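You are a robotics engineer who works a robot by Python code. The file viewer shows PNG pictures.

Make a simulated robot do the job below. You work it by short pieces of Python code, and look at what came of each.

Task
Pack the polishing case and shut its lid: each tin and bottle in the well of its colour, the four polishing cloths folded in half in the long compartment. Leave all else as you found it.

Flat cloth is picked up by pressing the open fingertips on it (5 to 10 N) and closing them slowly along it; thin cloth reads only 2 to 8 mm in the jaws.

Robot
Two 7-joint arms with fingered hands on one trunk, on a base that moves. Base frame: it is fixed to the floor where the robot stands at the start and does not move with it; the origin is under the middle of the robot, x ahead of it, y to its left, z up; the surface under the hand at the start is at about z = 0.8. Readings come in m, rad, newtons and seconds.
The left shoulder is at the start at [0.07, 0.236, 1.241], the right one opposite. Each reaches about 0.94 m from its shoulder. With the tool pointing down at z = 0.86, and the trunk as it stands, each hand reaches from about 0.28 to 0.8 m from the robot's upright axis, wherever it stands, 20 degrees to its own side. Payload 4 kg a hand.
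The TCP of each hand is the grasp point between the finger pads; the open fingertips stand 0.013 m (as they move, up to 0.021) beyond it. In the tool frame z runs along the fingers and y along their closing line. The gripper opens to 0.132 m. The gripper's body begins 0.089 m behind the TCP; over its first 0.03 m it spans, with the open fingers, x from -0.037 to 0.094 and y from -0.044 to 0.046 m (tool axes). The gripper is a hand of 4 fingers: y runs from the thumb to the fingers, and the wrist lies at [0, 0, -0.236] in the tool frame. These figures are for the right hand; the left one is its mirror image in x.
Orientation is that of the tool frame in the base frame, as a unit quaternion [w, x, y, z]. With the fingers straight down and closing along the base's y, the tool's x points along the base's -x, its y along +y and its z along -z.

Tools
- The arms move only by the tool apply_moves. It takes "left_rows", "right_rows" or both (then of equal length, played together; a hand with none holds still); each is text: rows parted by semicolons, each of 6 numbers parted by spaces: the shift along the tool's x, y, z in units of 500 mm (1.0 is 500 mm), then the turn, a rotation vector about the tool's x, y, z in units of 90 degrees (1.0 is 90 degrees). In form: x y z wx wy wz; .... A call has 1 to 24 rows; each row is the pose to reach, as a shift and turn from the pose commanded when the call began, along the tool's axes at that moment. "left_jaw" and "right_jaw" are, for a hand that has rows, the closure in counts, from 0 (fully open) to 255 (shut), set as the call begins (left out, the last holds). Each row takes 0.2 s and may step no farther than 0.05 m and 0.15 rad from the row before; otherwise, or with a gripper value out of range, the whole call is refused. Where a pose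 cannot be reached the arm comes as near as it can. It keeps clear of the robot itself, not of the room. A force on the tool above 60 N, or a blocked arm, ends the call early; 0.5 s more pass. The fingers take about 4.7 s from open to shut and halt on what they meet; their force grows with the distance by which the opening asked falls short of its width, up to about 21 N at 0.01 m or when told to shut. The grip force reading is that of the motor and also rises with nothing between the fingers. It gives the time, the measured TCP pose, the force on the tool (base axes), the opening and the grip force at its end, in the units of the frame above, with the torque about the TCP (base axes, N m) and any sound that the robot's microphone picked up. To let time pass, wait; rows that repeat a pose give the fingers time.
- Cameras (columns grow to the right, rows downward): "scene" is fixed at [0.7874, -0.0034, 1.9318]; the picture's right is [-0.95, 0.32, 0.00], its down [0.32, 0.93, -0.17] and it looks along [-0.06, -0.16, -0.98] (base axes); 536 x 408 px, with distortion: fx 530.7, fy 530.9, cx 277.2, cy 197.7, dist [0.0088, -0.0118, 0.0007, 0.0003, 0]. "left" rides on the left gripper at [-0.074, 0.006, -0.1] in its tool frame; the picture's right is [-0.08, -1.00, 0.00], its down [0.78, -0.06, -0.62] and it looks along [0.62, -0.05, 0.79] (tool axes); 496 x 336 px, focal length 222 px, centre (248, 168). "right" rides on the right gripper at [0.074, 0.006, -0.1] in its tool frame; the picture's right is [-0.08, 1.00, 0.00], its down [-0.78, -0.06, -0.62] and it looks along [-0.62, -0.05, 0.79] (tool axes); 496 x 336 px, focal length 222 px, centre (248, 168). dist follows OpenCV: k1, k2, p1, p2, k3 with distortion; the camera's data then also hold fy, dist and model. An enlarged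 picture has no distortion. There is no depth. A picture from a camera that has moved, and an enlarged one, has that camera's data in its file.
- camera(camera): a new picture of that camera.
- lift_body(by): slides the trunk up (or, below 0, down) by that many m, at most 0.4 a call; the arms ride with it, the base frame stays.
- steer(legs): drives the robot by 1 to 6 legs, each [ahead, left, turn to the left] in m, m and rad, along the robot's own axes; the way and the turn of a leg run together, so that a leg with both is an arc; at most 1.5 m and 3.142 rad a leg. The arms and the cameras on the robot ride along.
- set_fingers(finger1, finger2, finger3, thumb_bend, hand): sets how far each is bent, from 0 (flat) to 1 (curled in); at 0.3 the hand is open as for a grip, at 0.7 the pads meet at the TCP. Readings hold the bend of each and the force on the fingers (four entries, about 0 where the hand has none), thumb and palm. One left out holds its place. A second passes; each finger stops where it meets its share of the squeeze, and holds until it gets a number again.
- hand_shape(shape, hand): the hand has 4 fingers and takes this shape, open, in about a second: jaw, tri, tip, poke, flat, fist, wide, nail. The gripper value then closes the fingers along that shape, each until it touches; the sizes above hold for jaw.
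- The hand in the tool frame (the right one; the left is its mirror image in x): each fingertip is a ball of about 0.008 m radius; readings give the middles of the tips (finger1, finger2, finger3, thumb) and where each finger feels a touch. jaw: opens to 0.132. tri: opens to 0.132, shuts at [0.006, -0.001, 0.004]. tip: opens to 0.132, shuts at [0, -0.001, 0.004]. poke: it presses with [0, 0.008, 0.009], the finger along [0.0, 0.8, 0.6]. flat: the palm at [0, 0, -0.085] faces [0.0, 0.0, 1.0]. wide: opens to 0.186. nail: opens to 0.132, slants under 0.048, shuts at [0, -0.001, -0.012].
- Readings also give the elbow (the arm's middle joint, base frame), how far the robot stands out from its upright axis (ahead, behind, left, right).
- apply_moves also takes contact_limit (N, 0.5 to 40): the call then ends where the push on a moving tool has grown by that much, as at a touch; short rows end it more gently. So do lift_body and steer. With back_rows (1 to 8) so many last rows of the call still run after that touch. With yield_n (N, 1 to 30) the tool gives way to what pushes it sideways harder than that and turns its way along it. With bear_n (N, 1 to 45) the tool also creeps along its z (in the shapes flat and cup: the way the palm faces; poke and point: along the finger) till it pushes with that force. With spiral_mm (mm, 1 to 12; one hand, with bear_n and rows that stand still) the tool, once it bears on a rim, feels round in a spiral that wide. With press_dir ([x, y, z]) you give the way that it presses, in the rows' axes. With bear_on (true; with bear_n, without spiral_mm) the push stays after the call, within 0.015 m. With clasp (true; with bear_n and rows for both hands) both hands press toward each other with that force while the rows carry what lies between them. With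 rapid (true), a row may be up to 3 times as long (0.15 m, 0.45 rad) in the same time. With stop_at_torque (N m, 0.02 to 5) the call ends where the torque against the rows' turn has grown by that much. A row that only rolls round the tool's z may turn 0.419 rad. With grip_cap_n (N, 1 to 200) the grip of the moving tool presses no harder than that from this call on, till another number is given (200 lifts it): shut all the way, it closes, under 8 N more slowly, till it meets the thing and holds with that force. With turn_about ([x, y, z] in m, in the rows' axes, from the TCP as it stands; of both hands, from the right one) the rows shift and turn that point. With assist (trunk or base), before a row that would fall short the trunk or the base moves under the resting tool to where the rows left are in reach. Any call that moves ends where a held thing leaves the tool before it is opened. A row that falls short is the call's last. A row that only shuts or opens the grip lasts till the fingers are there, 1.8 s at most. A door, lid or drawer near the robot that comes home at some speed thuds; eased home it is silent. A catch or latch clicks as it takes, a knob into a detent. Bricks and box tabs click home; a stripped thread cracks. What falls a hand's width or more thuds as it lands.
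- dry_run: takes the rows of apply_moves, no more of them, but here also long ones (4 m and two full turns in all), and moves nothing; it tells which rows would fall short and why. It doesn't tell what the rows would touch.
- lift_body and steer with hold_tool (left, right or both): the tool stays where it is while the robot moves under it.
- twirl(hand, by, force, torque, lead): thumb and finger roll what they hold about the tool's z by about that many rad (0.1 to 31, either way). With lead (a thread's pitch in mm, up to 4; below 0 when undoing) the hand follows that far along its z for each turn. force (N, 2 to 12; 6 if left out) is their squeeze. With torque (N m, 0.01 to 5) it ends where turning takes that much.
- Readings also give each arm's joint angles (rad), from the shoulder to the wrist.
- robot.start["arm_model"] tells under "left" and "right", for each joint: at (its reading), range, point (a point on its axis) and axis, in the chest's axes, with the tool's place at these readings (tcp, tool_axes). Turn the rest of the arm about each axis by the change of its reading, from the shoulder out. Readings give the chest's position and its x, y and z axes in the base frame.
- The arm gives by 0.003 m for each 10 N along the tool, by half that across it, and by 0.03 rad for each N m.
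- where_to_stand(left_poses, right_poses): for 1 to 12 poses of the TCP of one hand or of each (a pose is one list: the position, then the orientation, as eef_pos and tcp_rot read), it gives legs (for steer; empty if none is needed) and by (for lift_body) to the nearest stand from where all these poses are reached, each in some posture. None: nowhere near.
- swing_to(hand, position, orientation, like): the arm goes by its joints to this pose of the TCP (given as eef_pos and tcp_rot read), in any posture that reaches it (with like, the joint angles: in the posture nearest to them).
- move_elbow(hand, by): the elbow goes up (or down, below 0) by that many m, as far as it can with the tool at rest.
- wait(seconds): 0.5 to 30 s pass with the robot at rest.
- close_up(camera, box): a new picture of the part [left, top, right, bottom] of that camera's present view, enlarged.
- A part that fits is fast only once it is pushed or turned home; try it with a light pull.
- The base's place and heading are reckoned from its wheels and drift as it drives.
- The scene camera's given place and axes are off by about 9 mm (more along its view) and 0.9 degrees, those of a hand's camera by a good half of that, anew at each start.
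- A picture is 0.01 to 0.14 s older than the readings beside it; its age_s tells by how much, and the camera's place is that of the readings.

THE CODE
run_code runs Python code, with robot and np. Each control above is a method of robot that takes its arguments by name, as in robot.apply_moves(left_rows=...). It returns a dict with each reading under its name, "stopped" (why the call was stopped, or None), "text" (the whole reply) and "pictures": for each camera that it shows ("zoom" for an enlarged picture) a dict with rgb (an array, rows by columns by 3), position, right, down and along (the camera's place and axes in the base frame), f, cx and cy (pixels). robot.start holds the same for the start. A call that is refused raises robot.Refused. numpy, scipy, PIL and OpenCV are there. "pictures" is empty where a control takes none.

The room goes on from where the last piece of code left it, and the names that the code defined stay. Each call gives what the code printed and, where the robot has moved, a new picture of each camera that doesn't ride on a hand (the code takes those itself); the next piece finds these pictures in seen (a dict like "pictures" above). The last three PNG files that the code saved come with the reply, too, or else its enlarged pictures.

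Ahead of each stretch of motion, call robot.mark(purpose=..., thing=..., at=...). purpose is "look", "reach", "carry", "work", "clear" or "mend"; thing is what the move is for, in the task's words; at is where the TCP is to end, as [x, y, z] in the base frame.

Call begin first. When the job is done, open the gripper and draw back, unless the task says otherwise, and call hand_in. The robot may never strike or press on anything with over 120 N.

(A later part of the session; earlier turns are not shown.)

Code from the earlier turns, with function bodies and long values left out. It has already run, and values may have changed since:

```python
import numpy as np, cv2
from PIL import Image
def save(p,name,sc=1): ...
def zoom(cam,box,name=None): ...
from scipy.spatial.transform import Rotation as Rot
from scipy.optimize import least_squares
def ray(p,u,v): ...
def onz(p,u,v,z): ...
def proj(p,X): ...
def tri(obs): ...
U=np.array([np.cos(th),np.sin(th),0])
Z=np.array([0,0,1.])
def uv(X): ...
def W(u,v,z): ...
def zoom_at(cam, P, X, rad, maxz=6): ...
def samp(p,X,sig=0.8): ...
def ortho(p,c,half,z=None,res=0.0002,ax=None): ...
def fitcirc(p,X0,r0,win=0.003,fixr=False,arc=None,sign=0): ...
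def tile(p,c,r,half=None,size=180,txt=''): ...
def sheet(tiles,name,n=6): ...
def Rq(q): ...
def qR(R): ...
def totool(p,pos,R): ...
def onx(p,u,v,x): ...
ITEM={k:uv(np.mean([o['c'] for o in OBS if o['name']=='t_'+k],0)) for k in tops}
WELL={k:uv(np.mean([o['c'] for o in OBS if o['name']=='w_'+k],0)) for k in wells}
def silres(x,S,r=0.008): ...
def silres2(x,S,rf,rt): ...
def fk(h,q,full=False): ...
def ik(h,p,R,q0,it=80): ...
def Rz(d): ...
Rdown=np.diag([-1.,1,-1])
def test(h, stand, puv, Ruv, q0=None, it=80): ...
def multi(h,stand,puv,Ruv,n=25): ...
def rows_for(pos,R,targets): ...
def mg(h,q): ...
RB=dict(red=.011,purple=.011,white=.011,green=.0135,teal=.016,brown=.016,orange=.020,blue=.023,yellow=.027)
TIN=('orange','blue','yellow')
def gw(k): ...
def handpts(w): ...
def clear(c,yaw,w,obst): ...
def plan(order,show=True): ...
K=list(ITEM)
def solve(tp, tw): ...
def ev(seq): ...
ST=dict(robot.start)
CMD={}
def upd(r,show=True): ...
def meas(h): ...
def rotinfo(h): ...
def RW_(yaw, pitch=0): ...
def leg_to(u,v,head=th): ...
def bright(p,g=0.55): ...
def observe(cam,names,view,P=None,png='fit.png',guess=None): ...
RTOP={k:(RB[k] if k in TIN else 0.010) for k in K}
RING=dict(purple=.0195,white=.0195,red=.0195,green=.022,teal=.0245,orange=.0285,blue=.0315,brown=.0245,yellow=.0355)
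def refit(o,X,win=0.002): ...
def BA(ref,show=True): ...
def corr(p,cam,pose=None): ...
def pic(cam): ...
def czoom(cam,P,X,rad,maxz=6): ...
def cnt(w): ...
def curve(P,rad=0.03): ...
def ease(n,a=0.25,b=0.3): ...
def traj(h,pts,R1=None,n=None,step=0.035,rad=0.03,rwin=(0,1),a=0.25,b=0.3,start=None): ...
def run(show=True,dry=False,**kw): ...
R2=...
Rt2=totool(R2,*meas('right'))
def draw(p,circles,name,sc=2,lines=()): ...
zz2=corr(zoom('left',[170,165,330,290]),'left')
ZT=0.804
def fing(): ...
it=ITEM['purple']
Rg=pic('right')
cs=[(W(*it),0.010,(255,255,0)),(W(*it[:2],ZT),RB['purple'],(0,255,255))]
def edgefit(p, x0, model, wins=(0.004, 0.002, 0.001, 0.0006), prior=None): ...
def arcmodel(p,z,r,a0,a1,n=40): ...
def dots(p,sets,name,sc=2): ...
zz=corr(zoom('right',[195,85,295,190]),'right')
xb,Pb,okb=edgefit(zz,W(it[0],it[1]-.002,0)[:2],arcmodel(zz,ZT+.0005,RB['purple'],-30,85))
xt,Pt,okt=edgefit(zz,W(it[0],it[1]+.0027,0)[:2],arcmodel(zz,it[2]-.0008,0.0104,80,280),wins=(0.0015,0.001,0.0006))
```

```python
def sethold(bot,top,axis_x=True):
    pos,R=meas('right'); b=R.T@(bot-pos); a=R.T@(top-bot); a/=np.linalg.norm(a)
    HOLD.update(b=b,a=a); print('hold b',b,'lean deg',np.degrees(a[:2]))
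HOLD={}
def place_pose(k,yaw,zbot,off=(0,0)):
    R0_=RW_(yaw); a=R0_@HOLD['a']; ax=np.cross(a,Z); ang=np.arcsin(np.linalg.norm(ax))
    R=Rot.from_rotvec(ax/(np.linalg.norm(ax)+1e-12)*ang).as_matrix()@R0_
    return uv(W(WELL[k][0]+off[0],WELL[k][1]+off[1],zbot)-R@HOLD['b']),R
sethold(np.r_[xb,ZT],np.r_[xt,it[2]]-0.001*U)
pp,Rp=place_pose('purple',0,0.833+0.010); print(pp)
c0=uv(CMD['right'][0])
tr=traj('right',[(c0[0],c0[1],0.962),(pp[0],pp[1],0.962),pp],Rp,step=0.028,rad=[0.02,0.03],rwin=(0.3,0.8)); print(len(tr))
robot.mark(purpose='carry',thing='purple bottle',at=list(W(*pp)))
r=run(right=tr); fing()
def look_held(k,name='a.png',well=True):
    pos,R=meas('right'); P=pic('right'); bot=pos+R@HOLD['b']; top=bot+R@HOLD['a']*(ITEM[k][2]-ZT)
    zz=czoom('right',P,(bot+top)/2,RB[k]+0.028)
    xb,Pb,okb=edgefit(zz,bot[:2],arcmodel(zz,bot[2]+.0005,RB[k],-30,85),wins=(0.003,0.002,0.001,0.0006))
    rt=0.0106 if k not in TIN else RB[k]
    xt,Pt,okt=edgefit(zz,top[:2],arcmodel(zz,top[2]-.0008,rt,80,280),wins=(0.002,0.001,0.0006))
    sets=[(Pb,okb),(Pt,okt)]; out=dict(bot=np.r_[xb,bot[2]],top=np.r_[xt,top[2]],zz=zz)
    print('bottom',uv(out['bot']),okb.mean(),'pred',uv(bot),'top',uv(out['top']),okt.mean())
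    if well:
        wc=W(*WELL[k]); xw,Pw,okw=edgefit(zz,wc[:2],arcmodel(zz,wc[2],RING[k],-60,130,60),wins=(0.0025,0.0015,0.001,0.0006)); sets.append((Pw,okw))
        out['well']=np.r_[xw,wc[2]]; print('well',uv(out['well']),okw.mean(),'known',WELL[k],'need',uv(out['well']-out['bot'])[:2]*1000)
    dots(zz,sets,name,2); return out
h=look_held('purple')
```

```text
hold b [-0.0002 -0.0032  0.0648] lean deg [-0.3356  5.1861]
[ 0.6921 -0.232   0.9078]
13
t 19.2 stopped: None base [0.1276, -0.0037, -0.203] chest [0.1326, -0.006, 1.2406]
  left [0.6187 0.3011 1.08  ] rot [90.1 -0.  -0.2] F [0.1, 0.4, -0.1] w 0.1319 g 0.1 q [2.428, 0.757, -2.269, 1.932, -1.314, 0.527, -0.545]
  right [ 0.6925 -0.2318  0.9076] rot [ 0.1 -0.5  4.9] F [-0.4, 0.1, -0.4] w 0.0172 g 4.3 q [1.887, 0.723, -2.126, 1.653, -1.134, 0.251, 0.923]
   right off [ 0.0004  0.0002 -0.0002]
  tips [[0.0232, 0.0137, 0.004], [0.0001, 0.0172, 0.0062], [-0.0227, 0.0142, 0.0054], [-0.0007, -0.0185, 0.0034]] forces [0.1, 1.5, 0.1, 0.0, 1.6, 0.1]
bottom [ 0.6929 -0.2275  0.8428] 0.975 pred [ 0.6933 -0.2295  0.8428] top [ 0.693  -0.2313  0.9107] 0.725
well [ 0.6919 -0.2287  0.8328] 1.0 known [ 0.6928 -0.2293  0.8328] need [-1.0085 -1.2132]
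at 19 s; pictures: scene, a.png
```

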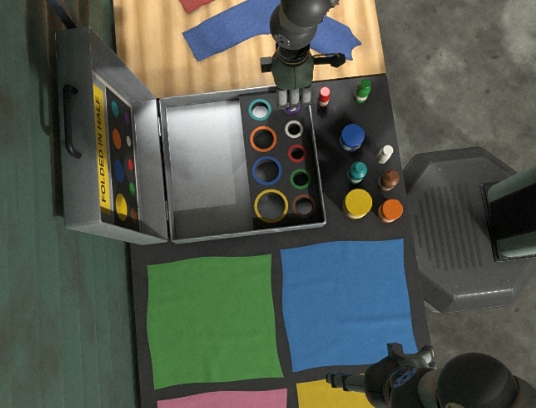

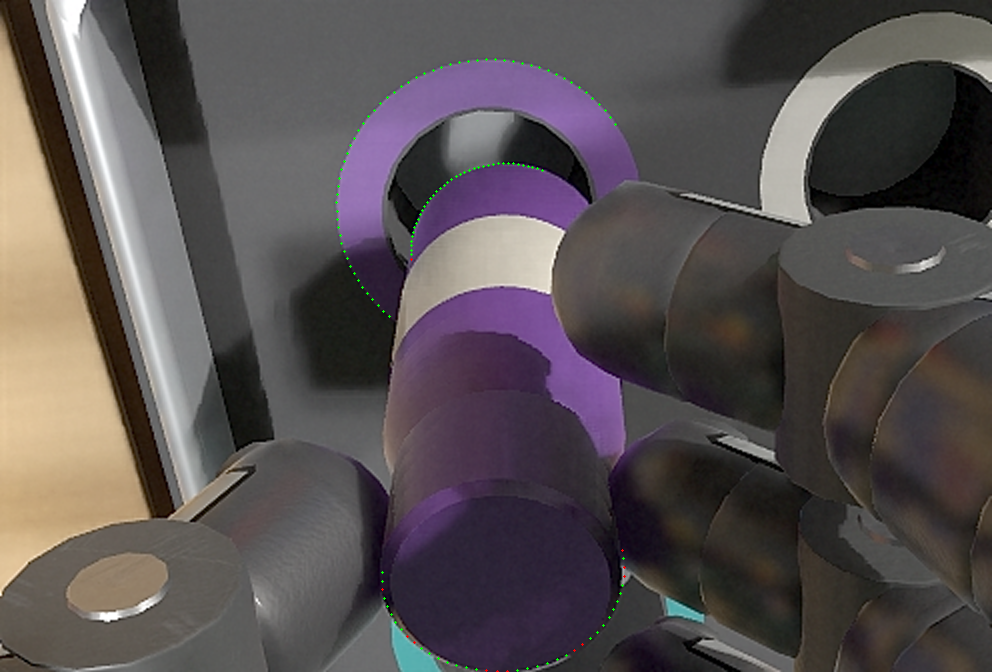

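```python
ZF=0.807
def insert(k,yaw,h,zend=None,lim=3):
    sethold(h['bot'],h['top']); WELL[k]=uv(h['well'])
    p1,R1_=place_pose(k,yaw,WELL[k][2]+0.004); p2,_=place_pose(k,yaw,zend or ZF+0.001)
    n=int(np.ceil((p1[2]-p2[2])/0.008))
    tr=[(W(*p1),R1_)]+[(W(*(p1+(p2-p1)*t)),R1_) for t in np.arange(1,n+1)/n]
    robot.mark(purpose='carry',thing=k+(' tin' if k in TIN else ' bottle'),at=list(W(*p2)))
    r=run(right=tr,contact_limit=lim); fing(); print('target z',p2[2]); return r
r=insert('purple',0,h)
save(bright(czoom('right',pic('right'),W(*WELL['purple'])+0.02*Z,0.05),0.7),'a.png',2)
```

```text
hold b [ 0.0002 -0.0012  0.065 ] lean deg [-0.6411  1.6875]
t 21.0 stopped: None base [0.1276, -0.0037, -0.203] chest [0.1324, -0.0058, 1.2404]
  left [0.6185 0.3012 1.0801] rot [90.1 -0.  -0.2] F [0.6, 0.7, -0.1] w 0.1319 g 0.0 q [2.428, 0.757, -2.269, 1.934, -1.314, 0.527, -0.545]
  right [ 0.6916 -0.2294  0.8737] rot [-0.  -0.7  1.7] F [0.1, 0.1, 1.7] w 0.0162 g 2.3 q [1.841, 0.668, -2.169, 1.637, -1.096, 0.187, 0.958]
   right off [ 0.0002 -0.0001  0.0007]
  tips [[0.0229, 0.014, 0.0048], [0.0001, 0.0172, 0.0062], [-0.0228, 0.0135, 0.0062], [-0.0007, -0.0185, 0.0034]] forces [0.0, 2.2, 0.0, 0.0, 1.9, 0.0]
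target z 0.872980348933725
at 21 s; pictures: scene, a.png
```

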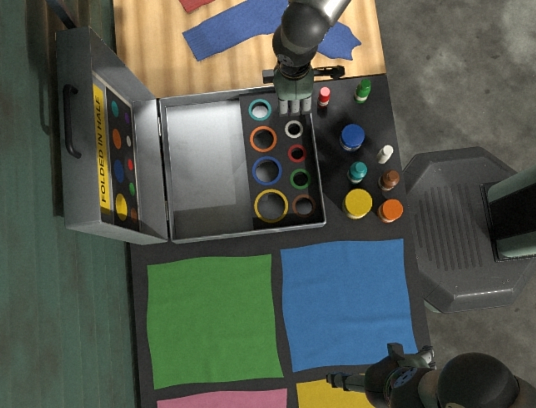

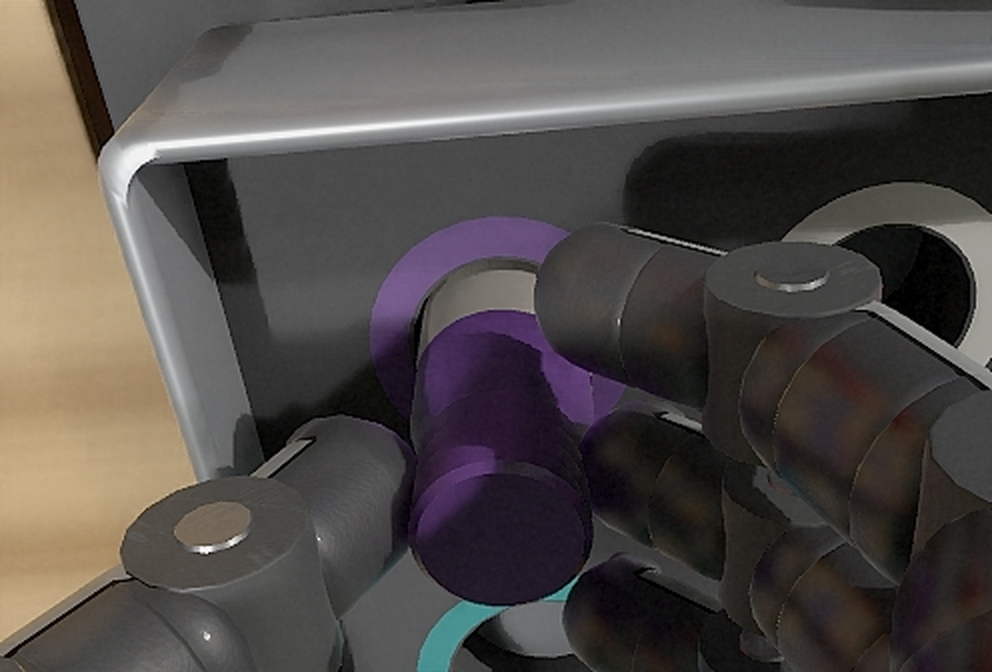

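```python
ZF=0.809
def nm(k): return k+(' tin' if k in TIN else ' bottle')
def goto_item(k,yaw,wopen,zc,dz,hover=None,prev=None,wrel=None):
    it=ITEM[k]; c0=uv(CMD['right'][0]); tgt=np.array([it[0],it[1],it[2]-dz if hover is None else it[2]+hover])
    robot.mark(purpose='clear',thing=nm(prev),at=list(W(c0[0],c0[1],zc)))
    run(right=[CMD['right']],right_jaw=cnt(wrel or wopen),show=False)
    tr=traj('right',[(c0[0],c0[1],zc),(it[0],it[1],zc),tgt],RW_(yaw),step=0.028,rad=0.02,rwin=(0.2,0.75),b=0.35)
    robot.mark(purpose='reach',thing=nm(k),at=list(W(*tgt)))
    return run(right=tr,right_jaw=cnt(wopen))
def grip(k,w,cap=10):
    r=run(right=[CMD['right']],right_jaw=cnt(w),grip_cap_n=cap,show=False); print('grip w',r['right_width'],r['right_grasp_force'],r['right_ft_force'],r['stopped']); fing()
    pos,R=meas('right'); it=ITEM[k]; HOLD.update(b=R.T@(W(it[0],it[1],ZT)-pos),a=R.T@Z)
def carry(k,yaw,zbot,via=(),lean=1.5):
    HOLD['a']=HOLD['a']+np.array([0,np.radians(lean),0]); HOLD['a']/=np.linalg.norm(HOLD['a']); HOLD['b']=HOLD['b']-np.array([0,np.radians(lean)*HOLD['b'][2]*.7,0])
    pp,Rp=place_pose(k,yaw,WELL[k][2]+0.010); c0=uv(CMD['right'][0]); zc=zbot+HOLD['b'][2]
    tr=traj('right',[(c0[0],c0[1],zc)]+[(a,b,zc) for a,b in via]+[(pp[0],pp[1],zc),pp],Rp,step=0.03,rad=0.018,rwin=(0.25,0.8))
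    robot.mark(purpose='carry',thing=nm(k),at=list(W(*pp)))
    r=run(right=tr); fing(); return r
goto_item('red',0,0.040,0.915,0.005,prev='purple')
P=pic('right'); it=ITEM['red']
draw(czoom('right',P,W(*it)-0.02*Z,0.05),[(W(*it),0.0105,(255,255,0)),(W(*it[:2],ZT),RB['red'],(0,255,255))],'b.png',2)
grip('red',0.0135)
carry('red',0,0.875)
h=look_held('red')
```

```text
t 24.4 stopped: None base [0.1276, -0.0037, -0.203] chest [0.1321, -0.0059, 1.2404]
  left [0.6184 0.301  1.0802] rot [90.1 -0.  -0.2] F [0.3, 0.5, -0.3] w 0.1319 g 0.0 q [2.428, 0.757, -2.269, 1.932, -1.314, 0.527, -0.545]
  right [ 0.6198 -0.2372  0.8654] rot [ 0.1  0.1 -0. ] F [-0.2, 0.1, 0.0] w 0.0399 g 0.1 q [1.864, 0.782, -2.183, 1.902, -1.124, 0.068, 1.075]
   right off [-0.0006  0.0001 -0.    ]
grip w 0.018 9.5 [-0.3, 0.1, 0.2] None
  tips [[0.0233, 0.014, 0.0041], [-0.0001, 0.0195, 0.0046], [-0.0226, 0.0131, 0.0046], [0.0, -0.0138, 0.0024]] forces [0.1, 4.5, 0.0, 0.1, 4.5, 0.1]
t 28.7 stopped: None base [0.1276, -0.0037, -0.203] chest [0.1327, -0.0053, 1.2406]
  left [0.6186 0.3016 1.08  ] rot [90.1 -0.  -0.2] F [0.4, 0.3, 0.0] w 0.1319 g 0.0 q [2.429, 0.757, -2.269, 1.934, -1.314, 0.527, -0.545]
  right [ 0.6927 -0.1204  0.9047] rot [ 0.1 -0.2  1.5] F [-0.3, -0.1, -0.2] w 0.0155 g 4.4 q [1.854, 0.443, -2.08, 1.614, -1.148, 0.243, 1.162]
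   right off [0.0005 0.0007 0.0002]
  tips [[0.0226, 0.015, 0.0055], [-0.0001, 0.0182, 0.0058], [-0.024, 0.0131, 0.0043], [0.0005, -0.0157, 0.0032]] forces [0.0, 3.4, 0.1, 0.1, 3.3, 0.0]
bottom [ 0.6933 -0.12    0.8433] 0.925 pred [ 0.6933 -0.1201  0.8433] top [ 0.6924 -0.1205  0.9097] 0.175
well [ 0.6911 -0.1201  0.8331] 1.0 known [ 0.6926 -0.1208  0.8331] need [-2.1829 -0.0697]
at 29 s; pictures: scene, b.png, a.png
```

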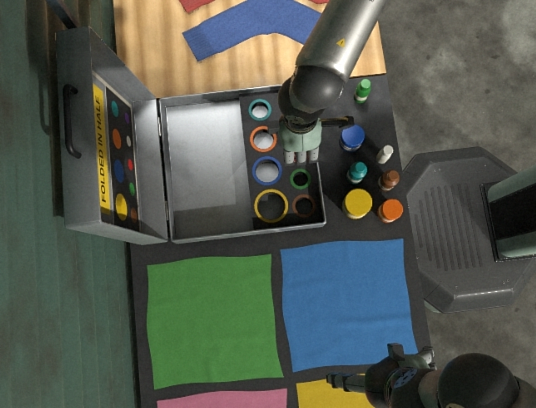

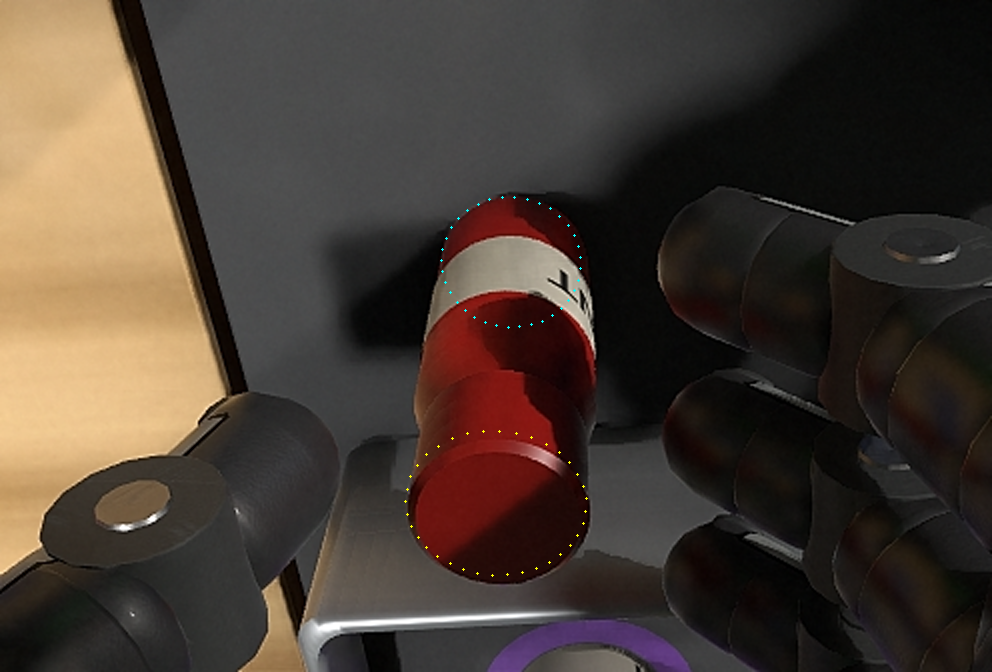

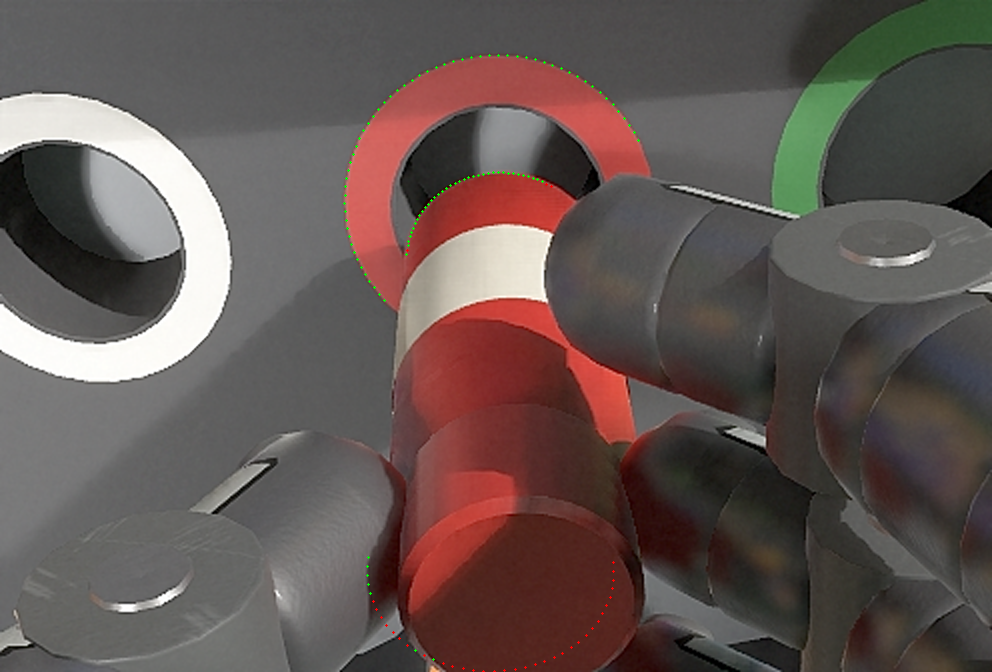

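```python
def bestfit(zz,c,model,span=0.003,wins=(0.0012,0.0008,0.0005)):
    best=None
    for du in(-span,-span/2,0,span/2,span):
        for dv in(-span,-span/2,0,span/2,span):
            x,P_,ok=edgefit(zz,c[:2]+W(du,dv,0)[:2],model,wins=wins)
            _,N=model(x); I=np.sqrt(np.maximum(samp(zz,P_[:,None,:]+N[:,None,:]*np.array([-.0004,.0004])[None,:,None]),0))
            sc=(np.minimum(np.nan_to_num(np.linalg.norm(I[:,1]-I[:,0],axis=-1)),2.5)*ok).mean()
            if best is None or sc>best[0]: best=(sc,x,P_,ok)
    return best[1:]
def look_held(k,name='a.png'):
    pos,R=meas('right'); P=pic('right'); bot=pos+R@HOLD['b']; top=bot+R@HOLD['a']*(ITEM[k][2]-ZT)
    zz=czoom('right',P,bot*.35+top*.65,RB[k]+0.032)
    xb,Pb,okb=bestfit(zz,bot,arcmodel(zz,bot[2]+.0005,RB[k],-30 if k not in TIN else -50,80 if k not in TIN else 60))
    rt=0.0106 if k not in TIN else RB[k]
    xt,Pt,okt=bestfit(zz,top,arcmodel(zz,top[2]-.0008,rt,80,280))
    out=dict(bot=np.r_[xb,bot[2]],top=np.r_[xt,top[2]],zz=zz)
    print('bottom',uv(out['bot']),okb.mean(),'pred',uv(bot),'top',uv(out['top']),okt.mean())
    wc=W(*WELL[k]); xw,Pw,okw=edgefit(zz,wc[:2],arcmodel(zz,wc[2],RING[k],-60,110,60),wins=(0.003,0.0015,0.001,0.0006))
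    out['well']=np.r_[xw,wc[2]]; print('well',uv(out['well']),okw.mean(),'known',WELL[k],'need',uv(out['well']-out['bot'])[:2]*1000)
    dots(zz,[(Pb,okb),(Pt,okt),(Pw,okw)],name,2); out['q']=(okb.mean(),okt.mean(),okw.mean()); return out
h=look_held('red','b.png')
if min(h['q'])>0.6:
    h['top']=h['top']-0.001*U
    r=insert('red',0,h,zend=ZF)
    save(bright(czoom('right',pic('right'),W(*WELL['red'])+0.02*Z,0.06),0.7),'a.png',2)
```

```text
bottom [ 0.6932 -0.1199  0.8433] 1.0 pred [ 0.6933 -0.1201  0.8433] top [ 0.6951 -0.1183  0.9097] 0.95
well [ 0.6911 -0.1201  0.8331] 1.0 known [ 0.6926 -0.1208  0.8331] need [-2.1136 -0.2214]
hold b [-0.0003 -0.0011  0.0614] lean deg [-1.0045  2.9227]
t 30.4 stopped: None base [0.1276, -0.0037, -0.203] chest [0.1327, -0.0053, 1.2407]
  left [0.6186 0.3015 1.08  ] rot [90.1 -0.  -0.2] F [0.3, 0.6, 0.1] w 0.1319 g 0.0 q [2.428, 0.757, -2.269, 1.934, -1.314, 0.527, -0.545]
  right [ 0.69   -0.1217  0.8714] rot [ 0.2 -0.8  2.9] F [-0.1, -0.2, 2.3] w 0.0155 g 4.5 q [1.789, 0.468, -2.087, 1.62, -1.091, 0.18, 1.15]
   right off [0.0003 0.0004 0.001 ]
  tips [[0.0226, 0.015, 0.0055], [-0.0001, 0.0182, 0.0058], [-0.024, 0.0131, 0.0043], [0.0005, -0.0157, 0.0032]] forces [0.0, 3.6, 0.1, 0.0, 3.7, 0.0]
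target z 0.8703648834398131
at 30 s; pictures: scene, b.png, a.png
```

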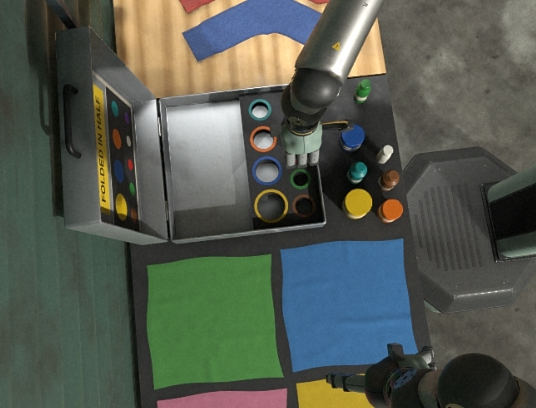

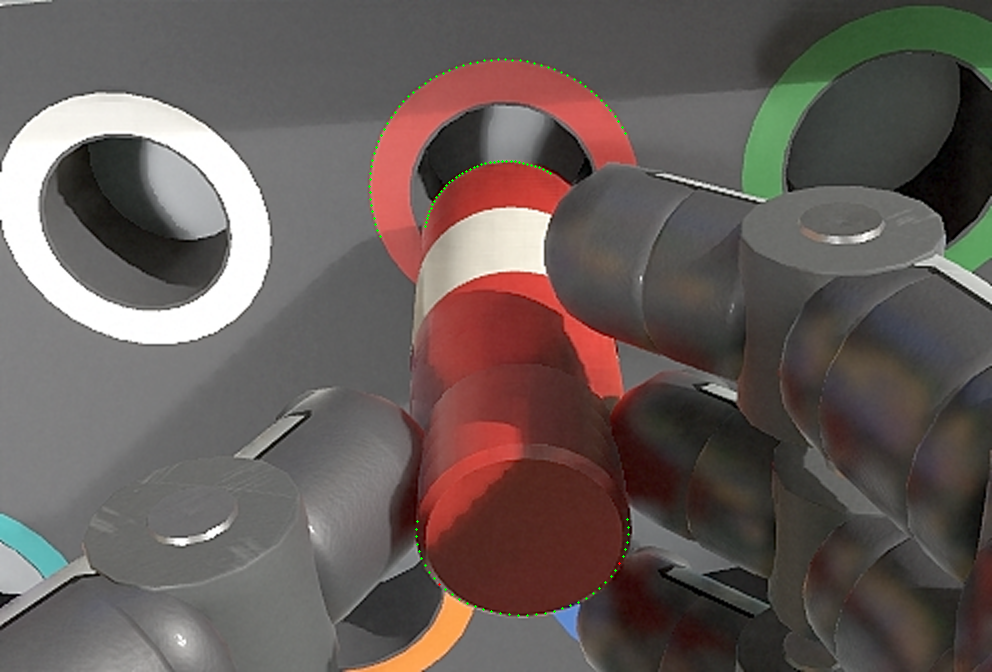

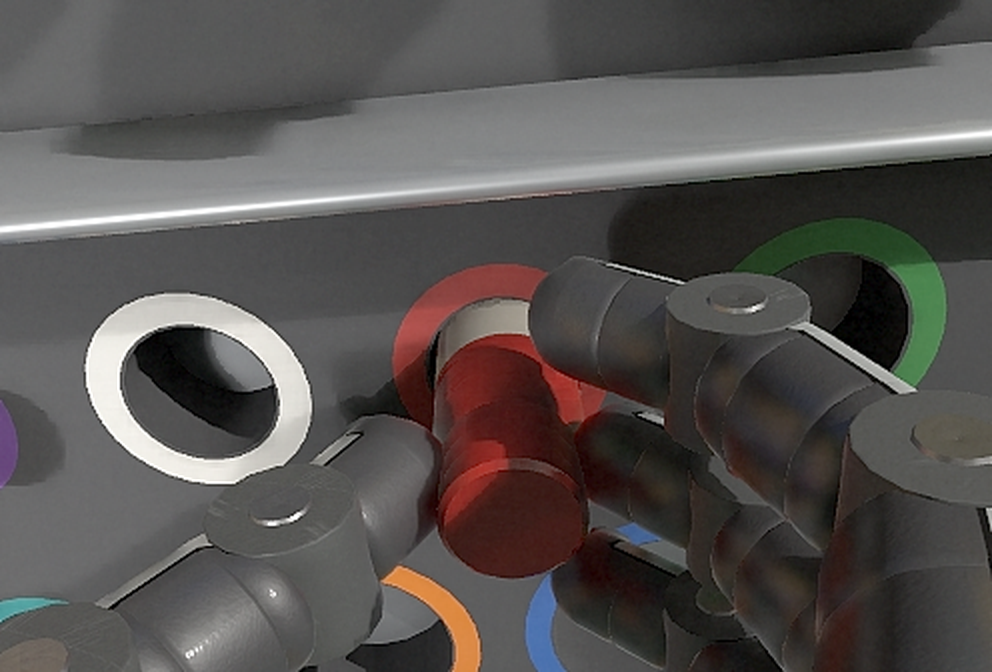

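```python
def handpts(w):
    P=[]; f=np.clip((w-0.042)/0.09,-0.3,1)
    for x,sg,r0 in[(.023,1,.008),(0,1,.008),(-.023,1,.008),(0,-1,.010)]:
        y0=w/2+r0; d=(0.0145*(1-f**2*np.sign(f))-0.008*f**2*np.sign(f)) if sg>0 else (0.009*(1-f)-0.006*f)
        ch=np.array([[y0,0,r0],[y0+d,-np.sqrt(.0225**2-d*d),r0+.001],[0.052+0.004*f,-0.049,.011],[0.04,-0.095,.012]])
        for a,b in zip(ch[:-1],ch[1:]):
            for s_ in np.linspace(0,1,5): q=a+(b-a)*s_; P.append([x,sg*q[0],q[1],q[2]])
    return np.array(P)
def clear(c,yaw,w,obst):
    H=handpts(w); R=Rz(yaw)@Rdown; P=c+(H[:,:3]*[1,1,1])@R.T; best=(1,None)
    for n,(p,r,zt) in obst.items():
        for r_,z_ in([(r,zt)] if n in TIN else [(r,zt-0.017),(0.0106,zt)]):
            dr=np.maximum(np.linalg.norm(P[:,:2]-p[:2],axis=1)-r_,0); dz=np.maximum(P[:,2]-z_,0)
            d=(np.hypot(dr,dz)-H[:,3]).min()
            if d<best[0]: best=(d,n)
    for n,dd in dict(front=np.abs(P[:,0]-0.657)-.003+1*(P[:,1]>0.04),rightw=np.abs(P[:,1]+0.268)-.003+1*(P[:,0]<0.655),leftw=np.abs(P[:,1]-0.036)-.003+1*(P[:,0]<0.655)).items():
        d=(np.hypot(np.maximum(dd,0),np.maximum(P[:,2]-0.85,0))-H[:,3]).min()
        if d<best[0]: best=(d,n)
    return best
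def table(order,done,yaws=range(0,136,15),extra=0.016):
    done=list(done)
    for k in order:
        ob={n:(ITEM[n],RB[n],ITEM[n][2]) for n in ITEM if n!=k and n not in done}
        ob2={n:(WELL[n],RB[n],ITEM[n][2]+.005) for n in done}
        s_=''
        for yaw in yaws:
            a=clear(ITEM[k]-[0,0,.010],yaw,gw(k)+extra,ob); b=clear(np.r_[WELL[k][:2],ITEM[k][2]+.005-.010],yaw,gw(k)+0.012,ob2)
            s_+=f' {yaw}:{a[0]*1000:.0f}{a[1][:2]}/{b[0]*1000:.0f}{b[1][:2]}'
        print(k,s_); done.append(k)
table(['orange','blue','yellow','green','brown','teal','white'],['purple','red']); print()
table(['brown','orange','blue','yellow','green','teal','white'],['purple','red']); print()
table(['teal','blue','yellow','orange','green','brown','white'],['purple','red'])
table(['orange'],['purple','red'],range(20,46,5))
```

```text
orange  0:-9br/27re 15:-2br/15re 30:9br/7re 45:0ye/9re 60:-6ye/11re 75:-7ye/9re 90:-3ye/7re 105:5ye/15re 120:5br/24pu 135:-7br/27pu
blue  0:-0te/-3or 15:-3te/-0or 30:-3te/8or 45:7wh/19or 60:6wh/18re 75:1wh/5re 90:5wh/-1re 105:18wh/6re 120:30wh/5re 135:26gr/-2or
yellow  0:-11te/-4bl 15:-1te/-7le 30:12te/-8le 45:25te/-6le 60:22fr/-1le 75:9br/6le 90:-2br/16le 105:-2br/24bl 120:1br/12bl 135:-8te/-1bl
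green  0:84wh/7re 15:87wh/9re 30:82wh/14re 45:82wh/19fr 60:85fr/18bl 75:81fr/18bl 90:80fr/20fr 105:81fr/13re 120:85fr/6re 135:90fr/2re
brown  0:11wh/8gr 15:13wh/10gr 30:18wh/15gr 45:17te/22gr 60:12te/21ye 75:11te/20ye 90:16te/20ye 105:17wh/16gr 120:10wh/9gr 135:7wh/4gr
teal  0:45wh/24or 15:46wh/22or 30:37wh/19or 45:29wh/18or 60:23wh/18pu 75:20wh/21pu 90:20wh/23pu 105:24wh/22pu 120:25wh/18pu 135:22wh/18pu
white  0:116fr/-1pu 15:123fr/2re 30:120fr/-4re 45:112fr/-2re 60:106fr/5re 75:102fr/9fr 90:100fr/11fr 105:102fr/9fr 120:106fr/4pu 135:112fr/-4pu

brown  0:11wh/29fr 15:13wh/28fr 30:16or/27fr 45:16or/27fr 60:12te/27fr 75:11te/28fr 90:16te/28fr 105:17wh/28fr 120:10wh/27fr 135:7wh/27fr
orange  0:31ye/27re 15:20ye/15re 30:10ye/7re 45:0ye/9re 60:-6ye/11re 75:-7ye/9re 90:-3ye/7re 105:5ye/15re 120:15ye/24pu 135:26ye/27pu
blue  0:-0te/-3or 15:-3te/-0or 30:-3te/8or 45:7wh/19or 60:6wh/18re 75:1wh/5re 90:5wh/-1re 105:18wh/6re 120:30wh/5re 135:26gr/-2or
yellow  0:-11te/-4bl 15:-1te/-7le 30:12te/-8le 45:25te/-6br 60:22fr/-10br 75:18fr/-9br 90:16fr/-10br 105:18fr/-10br 120:5te/-8br 135:-8te/-1bl
green  0:84wh/-1br 15:87wh/-1br 30:82wh/-6br 45:82wh/-2br 60:85fr/3br 75:81fr/10br 90:80fr/18br 105:81fr/13re 120:85fr/6re 135:90fr/2re
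teal  0:45wh/24or 15:46wh/22or 30:37wh/19or 45:29wh/18or 60:23wh/18pu 75:20wh/21pu 90:20wh/23pu 105:24wh/22pu 120:25wh/18pu 135:22wh/18pu
white  0:116fr/-1pu 15:123fr/2re 30:120fr/-4re 45:112fr/-2re 60:106fr/5re 75:102fr/9fr 90:100fr/11fr 105:102fr/9fr 120:106fr/4pu 135:112fr/-4pu

teal  0:17br/28ri 15:12br/27pu 30:6br/22pu 45:5br/18pu 60:10br/18pu 75:10br/21pu 90:5br/23pu 105:5br/22pu 120:11br/18pu 135:16br/18pu
blue  0:21wh/49re 15:8wh/51re 30:1wh/40re 45:7wh/29re 60:6wh/18re 75:1wh/5re 90:5wh/-1re 105:18wh/6re 120:30wh/5re 135:26gr/-1re
yellow  0:20or/-4bl 15:7or/-7le 30:-6or/-8le 45:-8or/-6le 60:-7or/-1le 75:-8or/6le 90:-8or/16le 105:-8or/24bl 120:1br/12bl 135:-2br/-1bl
orange  0:-9br/-6te 15:-2br/-5bl 30:9br/-8bl 45:21br/-4bl 60:32br/6bl 75:38br/9re 90:27br/7re 105:16br/15re 120:5br/10te 135:-7br/-2te
green  0:84wh/7re 15:87wh/9re 30:82wh/14re 45:82wh/19fr 60:85fr/18bl 75:81fr/18bl 90:80fr/20fr 105:81fr/13re 120:85fr/6re 135:90fr/2re
brown  0:11wh/8gr 15:13wh/10gr 30:18wh/15gr 45:24wh/22gr 60:31wh/21ye 75:34wh/20ye 90:25wh/20ye 105:17wh/16gr 120:10wh/9gr 135:7wh/4gr
white  0:116fr/-1pu 15:123fr/2re 30:120fr/-4re 45:112fr/-2re 60:106fr/5re 75:102fr/9fr 90:100fr/11fr 105:102fr/9fr 120:106fr/4pu 135:112fr/-4pu
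orange  20:1br/11re 25:5br/9re 30:9br/7re 35:6ye/6re 40:3ye/7re 45:0ye/9re
at 30 s; pictures: none, as the robot has not moved
```

```python
def look_item(k,name='b.png',others=(),update=True):
    P=pic('right'); it=ITEM[k]; c=W(*it); zz=czoom('right',P,c-0.015*Z,RB[k]+0.035)
    rt=0.0106 if k not in TIN else RB[k]
    xt,Pt,okt=bestfit(zz,c,arcmodel(zz,c[2]-.0008,rt,80,280))
    xb,Pb,okb=bestfit(zz,c,arcmodel(zz,ZT+.0005,RB[k],-65,65))
    t_,b_=uv(np.r_[xt,c[2]]),uv(np.r_[xb,ZT]); print(k,'known',it,'top',t_,okt.mean(),'bottom',b_,okb.mean())
    dots(zz,[(Pt,okt),(Pb,okb)],name); return t_,b_
goto_item('orange',30,0.057,0.925,0,hover=0.052,prev='red',wrel=0.034)
t_,b_=look_item('orange'); save(pic('right'),'a.png',2)
```

```text
t 35.8 stopped: None base [0.1276, -0.0037, -0.203] chest [0.1325, -0.0044, 1.2399]
  left [0.6185 0.3019 1.08  ] rot [90.1 -0.  -0.2] F [0.6, 0.7, -0.6] w 0.1319 g 0.0 q [2.428, 0.756, -2.269, 1.93, -1.316, 0.529, -0.545]
  right [0.5138 0.0248 0.9095] rot [29.8  0.3 -0.1] F [-0.3, 0.0, 0.1] w 0.0564 g 0.0 q [1.861, 0.164, -1.923, 2.047, -1.173, 0.12, 1.342]
   right off [-0.0002 -0.0002 -0.0004]
orange known [0.514  0.0249 0.8579] top [0.5124 0.0262 0.8579] 1.0 bottom [0.5117 0.0258 0.804 ] 1.0
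at 36 s; pictures: scene, b.png, a.png
```

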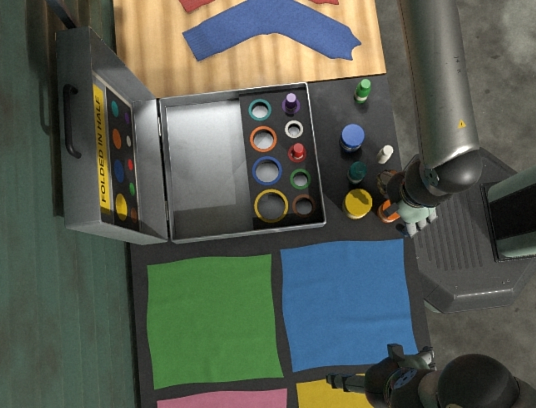

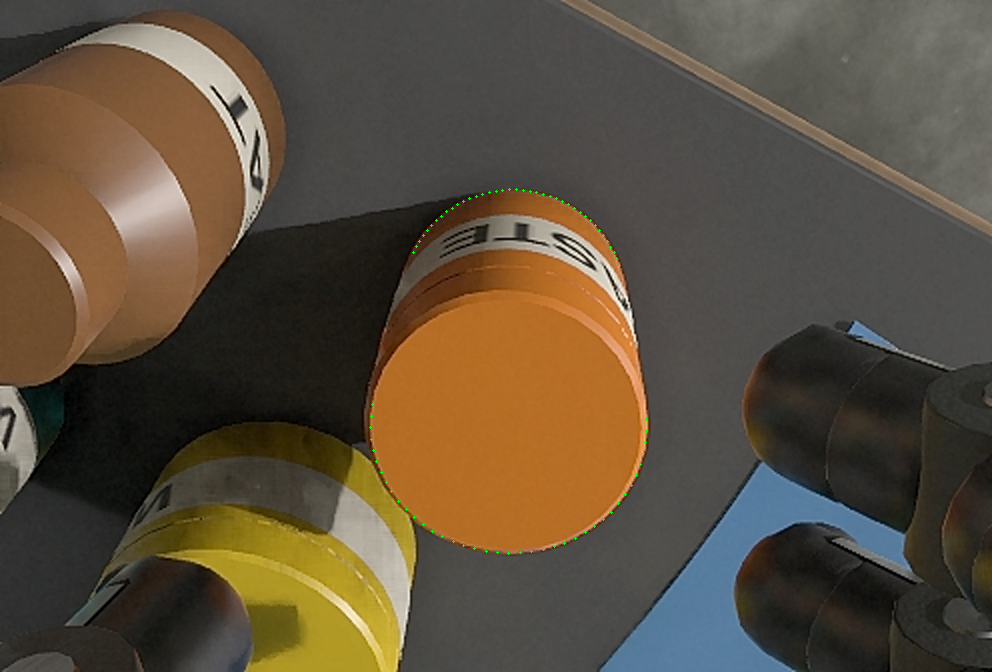

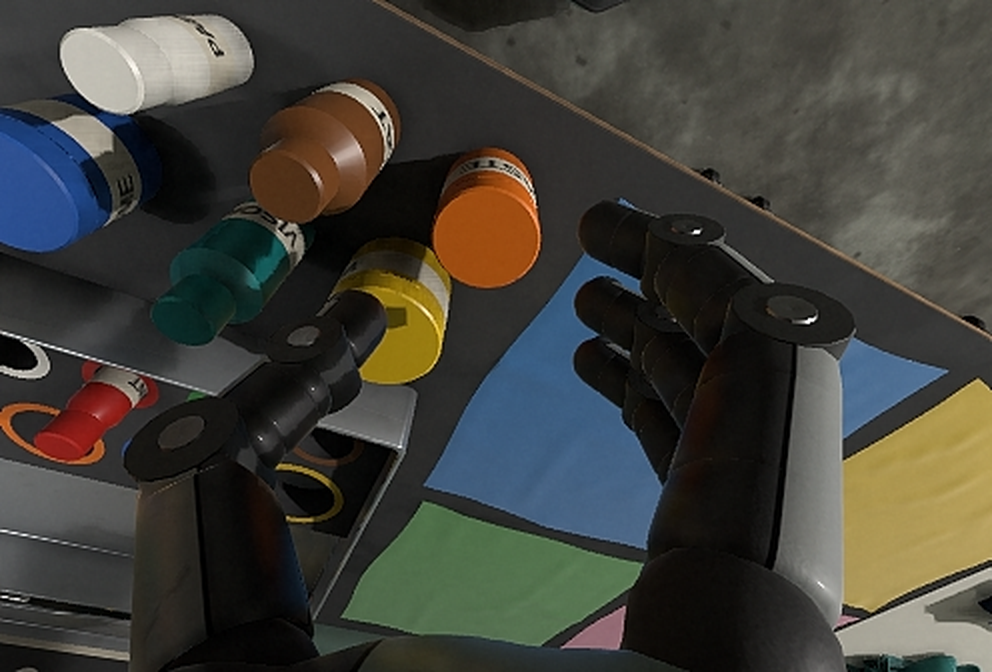

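```python
for k in K:
    if k not in('purple','red'): ITEM[k][:2]+=[-0.0012,0.0009]; WELL[k][:2]+=[-0.0012,0.0006]
def descend(k,xy,dz,n=5):
    ITEM[k][:2]=xy; it=ITEM[k]; c0=uv(CMD['right'][0])
    robot.mark(purpose='reach',thing=nm(k),at=list(W(it[0],it[1],it[2]-dz)))
    return run(right=traj('right',[(it[0],it[1],c0[2]-0.01),(it[0],it[1],it[2]-dz)],n=n,rad=0.008),show=False)
r=descend('orange',(t_[:2]+b_[:2])/2,0.009); print(r['stopped'],r['right_ft_force'],r['right_finger forces'])
grip('orange',0.0335,cap=12)
carry('orange',20,0.905,lean=1.0)
h=look_held('orange')
```

```text
None [-0.1, 0.2, 0.1] [0.0, 0.1, 0.1, 0.0, 0.0, 0.0]
grip w 0.0354 6.3 [-0.2, -0.3, 0.6] None
  tips [[0.0226, 0.0214, 0.0037], [-0.0005, 0.0299, 0.0061], [-0.0232, 0.022, 0.0041], [-0.0003, -0.0245, 0.0027]] forces [0.1, 5.6, 0.1, 0.2, 6.0, 0.1]
t 44.2 stopped: None base [0.1276, -0.0037, -0.203] chest [0.1329, -0.0054, 1.2408]
  left [0.6185 0.3015 1.0801] rot [90.1 -0.  -0.2] F [0.3, 0.4, -0.1] w 0.1319 g 0.1 q [2.428, 0.757, -2.269, 1.934, -1.314, 0.527, -0.543]
  right [ 0.76   -0.1613  0.8879] rot [20.1  0.5  1. ] F [-0.4, 0.0, -0.9] w 0.0356 g 4.5 q [1.82, 0.356, -2.204, 1.285, -1.093, 0.386, 0.599]
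   right off [ 0.0005 -0.0008  0.0003]
  tips [[0.0233, 0.0238, 0.0047], [0.0005, 0.0289, 0.005], [-0.0227, 0.0223, 0.0048], [0.0001, -0.0272, 0.0025]] forces [0.0, 2.9, 0.0, 0.0, 2.9, 0.0]
bottom [ 0.7599 -0.1585  0.8435] 1.0 pred [ 0.7603 -0.161   0.8435] top [ 0.7609 -0.1588  0.8974] 0.975
well [ 0.7583 -0.1596  0.8332] 1.0 known [ 0.7597 -0.1603  0.8332] need [-1.5573 -1.0343]
at 44 s; pictures: scene, a.png
```

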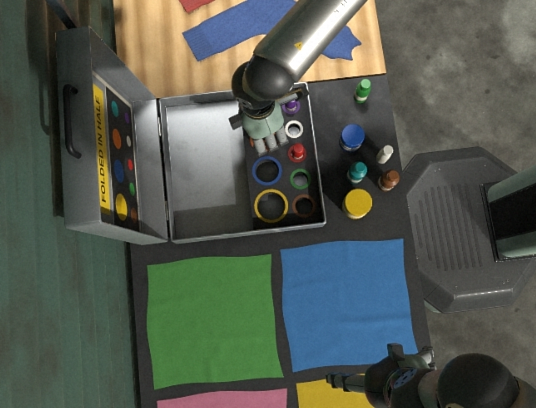

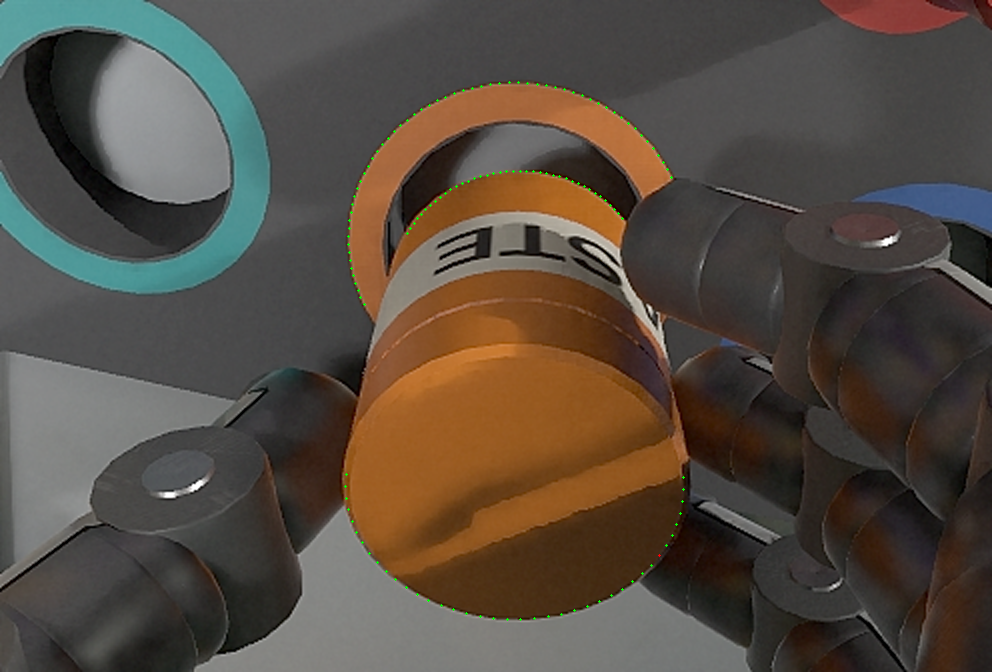

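```python
h['top']=h['top']+0.0008*(meas('right')[1]@[1,0,0])
r=insert('orange',20,h,zend=ZF+0.0005)
save(bright(czoom('right',pic('right'),W(*WELL['orange'])+0.02*Z,0.06),0.7),'a.png',2)
table(['blue'],['purple','red','orange'],range(40,66,4))
table(['blue'],['purple','red','orange'],range(95,126,5))
table(['yellow'],['purple','red','orange','blue'],range(45,106,10))
```

```text
hold b [-0.0009  0.0018  0.0444] lean deg [0.1275 0.4895]
t 47.1 stopped: stopped in row 5 (right hand): the force on the tool changed by as much as was asked; the commanded pose now lies on the row's line, as far along as the tool got base [0.1276, -0.0037, -0.203] chest [0.133, -0.0055, 1.2365]
  left [0.6187 0.3014 1.08  ] rot [90.1 -0.  -0.2] F [0.3, 0.3, -0.3] w 0.1319 g 0.0 q [2.435, 0.756, -2.267, 1.93, -1.321, 0.536, -0.548]
  right [ 0.7585 -0.1628  0.8544] rot [20.1  0.2  0.4] F [-0.1, -0.2, 0.4] w 0.0356 g 4.0 q [1.749, 0.36, -2.169, 1.258, -1.096, 0.321, 0.579]
  tips [[0.0233, 0.0238, 0.0047], [0.0005, 0.0289, 0.005], [-0.0227, 0.0223, 0.0048], [0.0001, -0.0272, 0.0025]] forces [0.0, 3.2, 0.1, 0.1, 3.5, 0.1]
target z 0.8539317845777535
blue  40:3te/16or 44:6wh/19or 48:7wh/22or 52:6wh/23re 56:6wh/21re 60:6wh/17re 64:7wh/14re
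blue  95:9wh/-1re 100:13wh/2re 105:18wh/5re 110:22wh/4re 115:26wh/3re 120:30wh/4re 125:28gr/3re
yellow  45:25te/-7le 55:26fr/-4le 65:18br/0le 75:9br/6le 85:1br/12le 95:-4br/20le 105:-2br/24bl
at 47 s; pictures: scene, a.png
```

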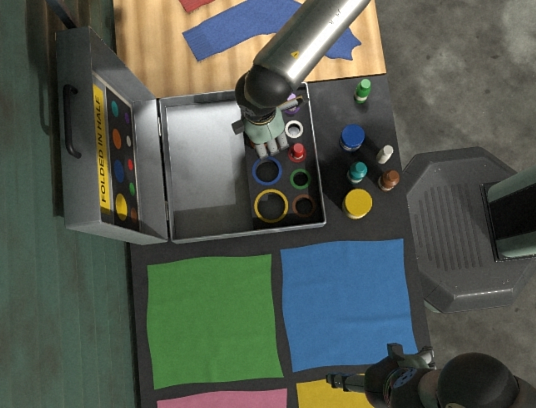

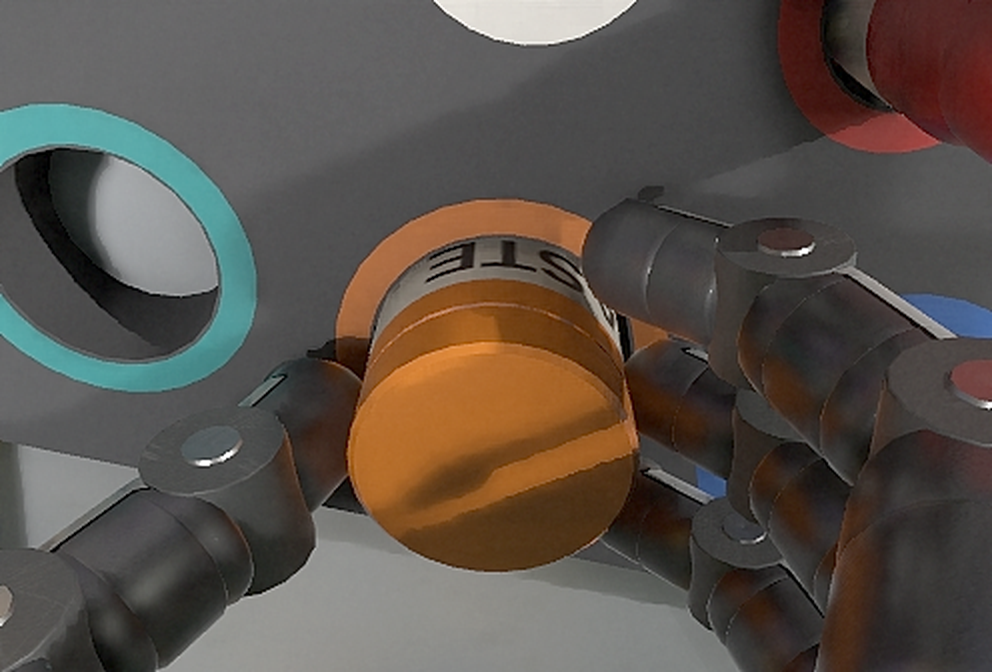

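```python
goto_item('blue',48,0.062,0.925,0,hover=0.052,prev='orange',wrel=0.051)
t_,b_=look_item('blue'); save(pic('right'),'a.png',2)
```

```text
t 52.3 stopped: None base [0.1276, -0.0037, -0.203] chest [0.1321, -0.0055, 1.2363]
  left [0.6185 0.3014 1.0801] rot [90.1 -0.  -0.2] F [0.2, 0.3, 0.2] w 0.1319 g 0.0 q [2.435, 0.754, -2.267, 1.927, -1.321, 0.538, -0.55]
  right [ 0.5704 -0.1404  0.9094] rot [48.  -0.1 -0.1] F [-0.5, 0.1, 0.0] w 0.0611 g 0.0 q [1.957, 0.607, -2.103, 2.115, -1.154, 0.113, 0.614]
   right off [-0.0002  0.0005  0.001 ]
blue known [ 0.5707 -0.1409  0.8564] top [ 0.5719 -0.1396  0.8564] 0.95 bottom [ 0.5706 -0.1412  0.804 ] 0.95
at 52 s; pictures: scene, b.png, a.png
```

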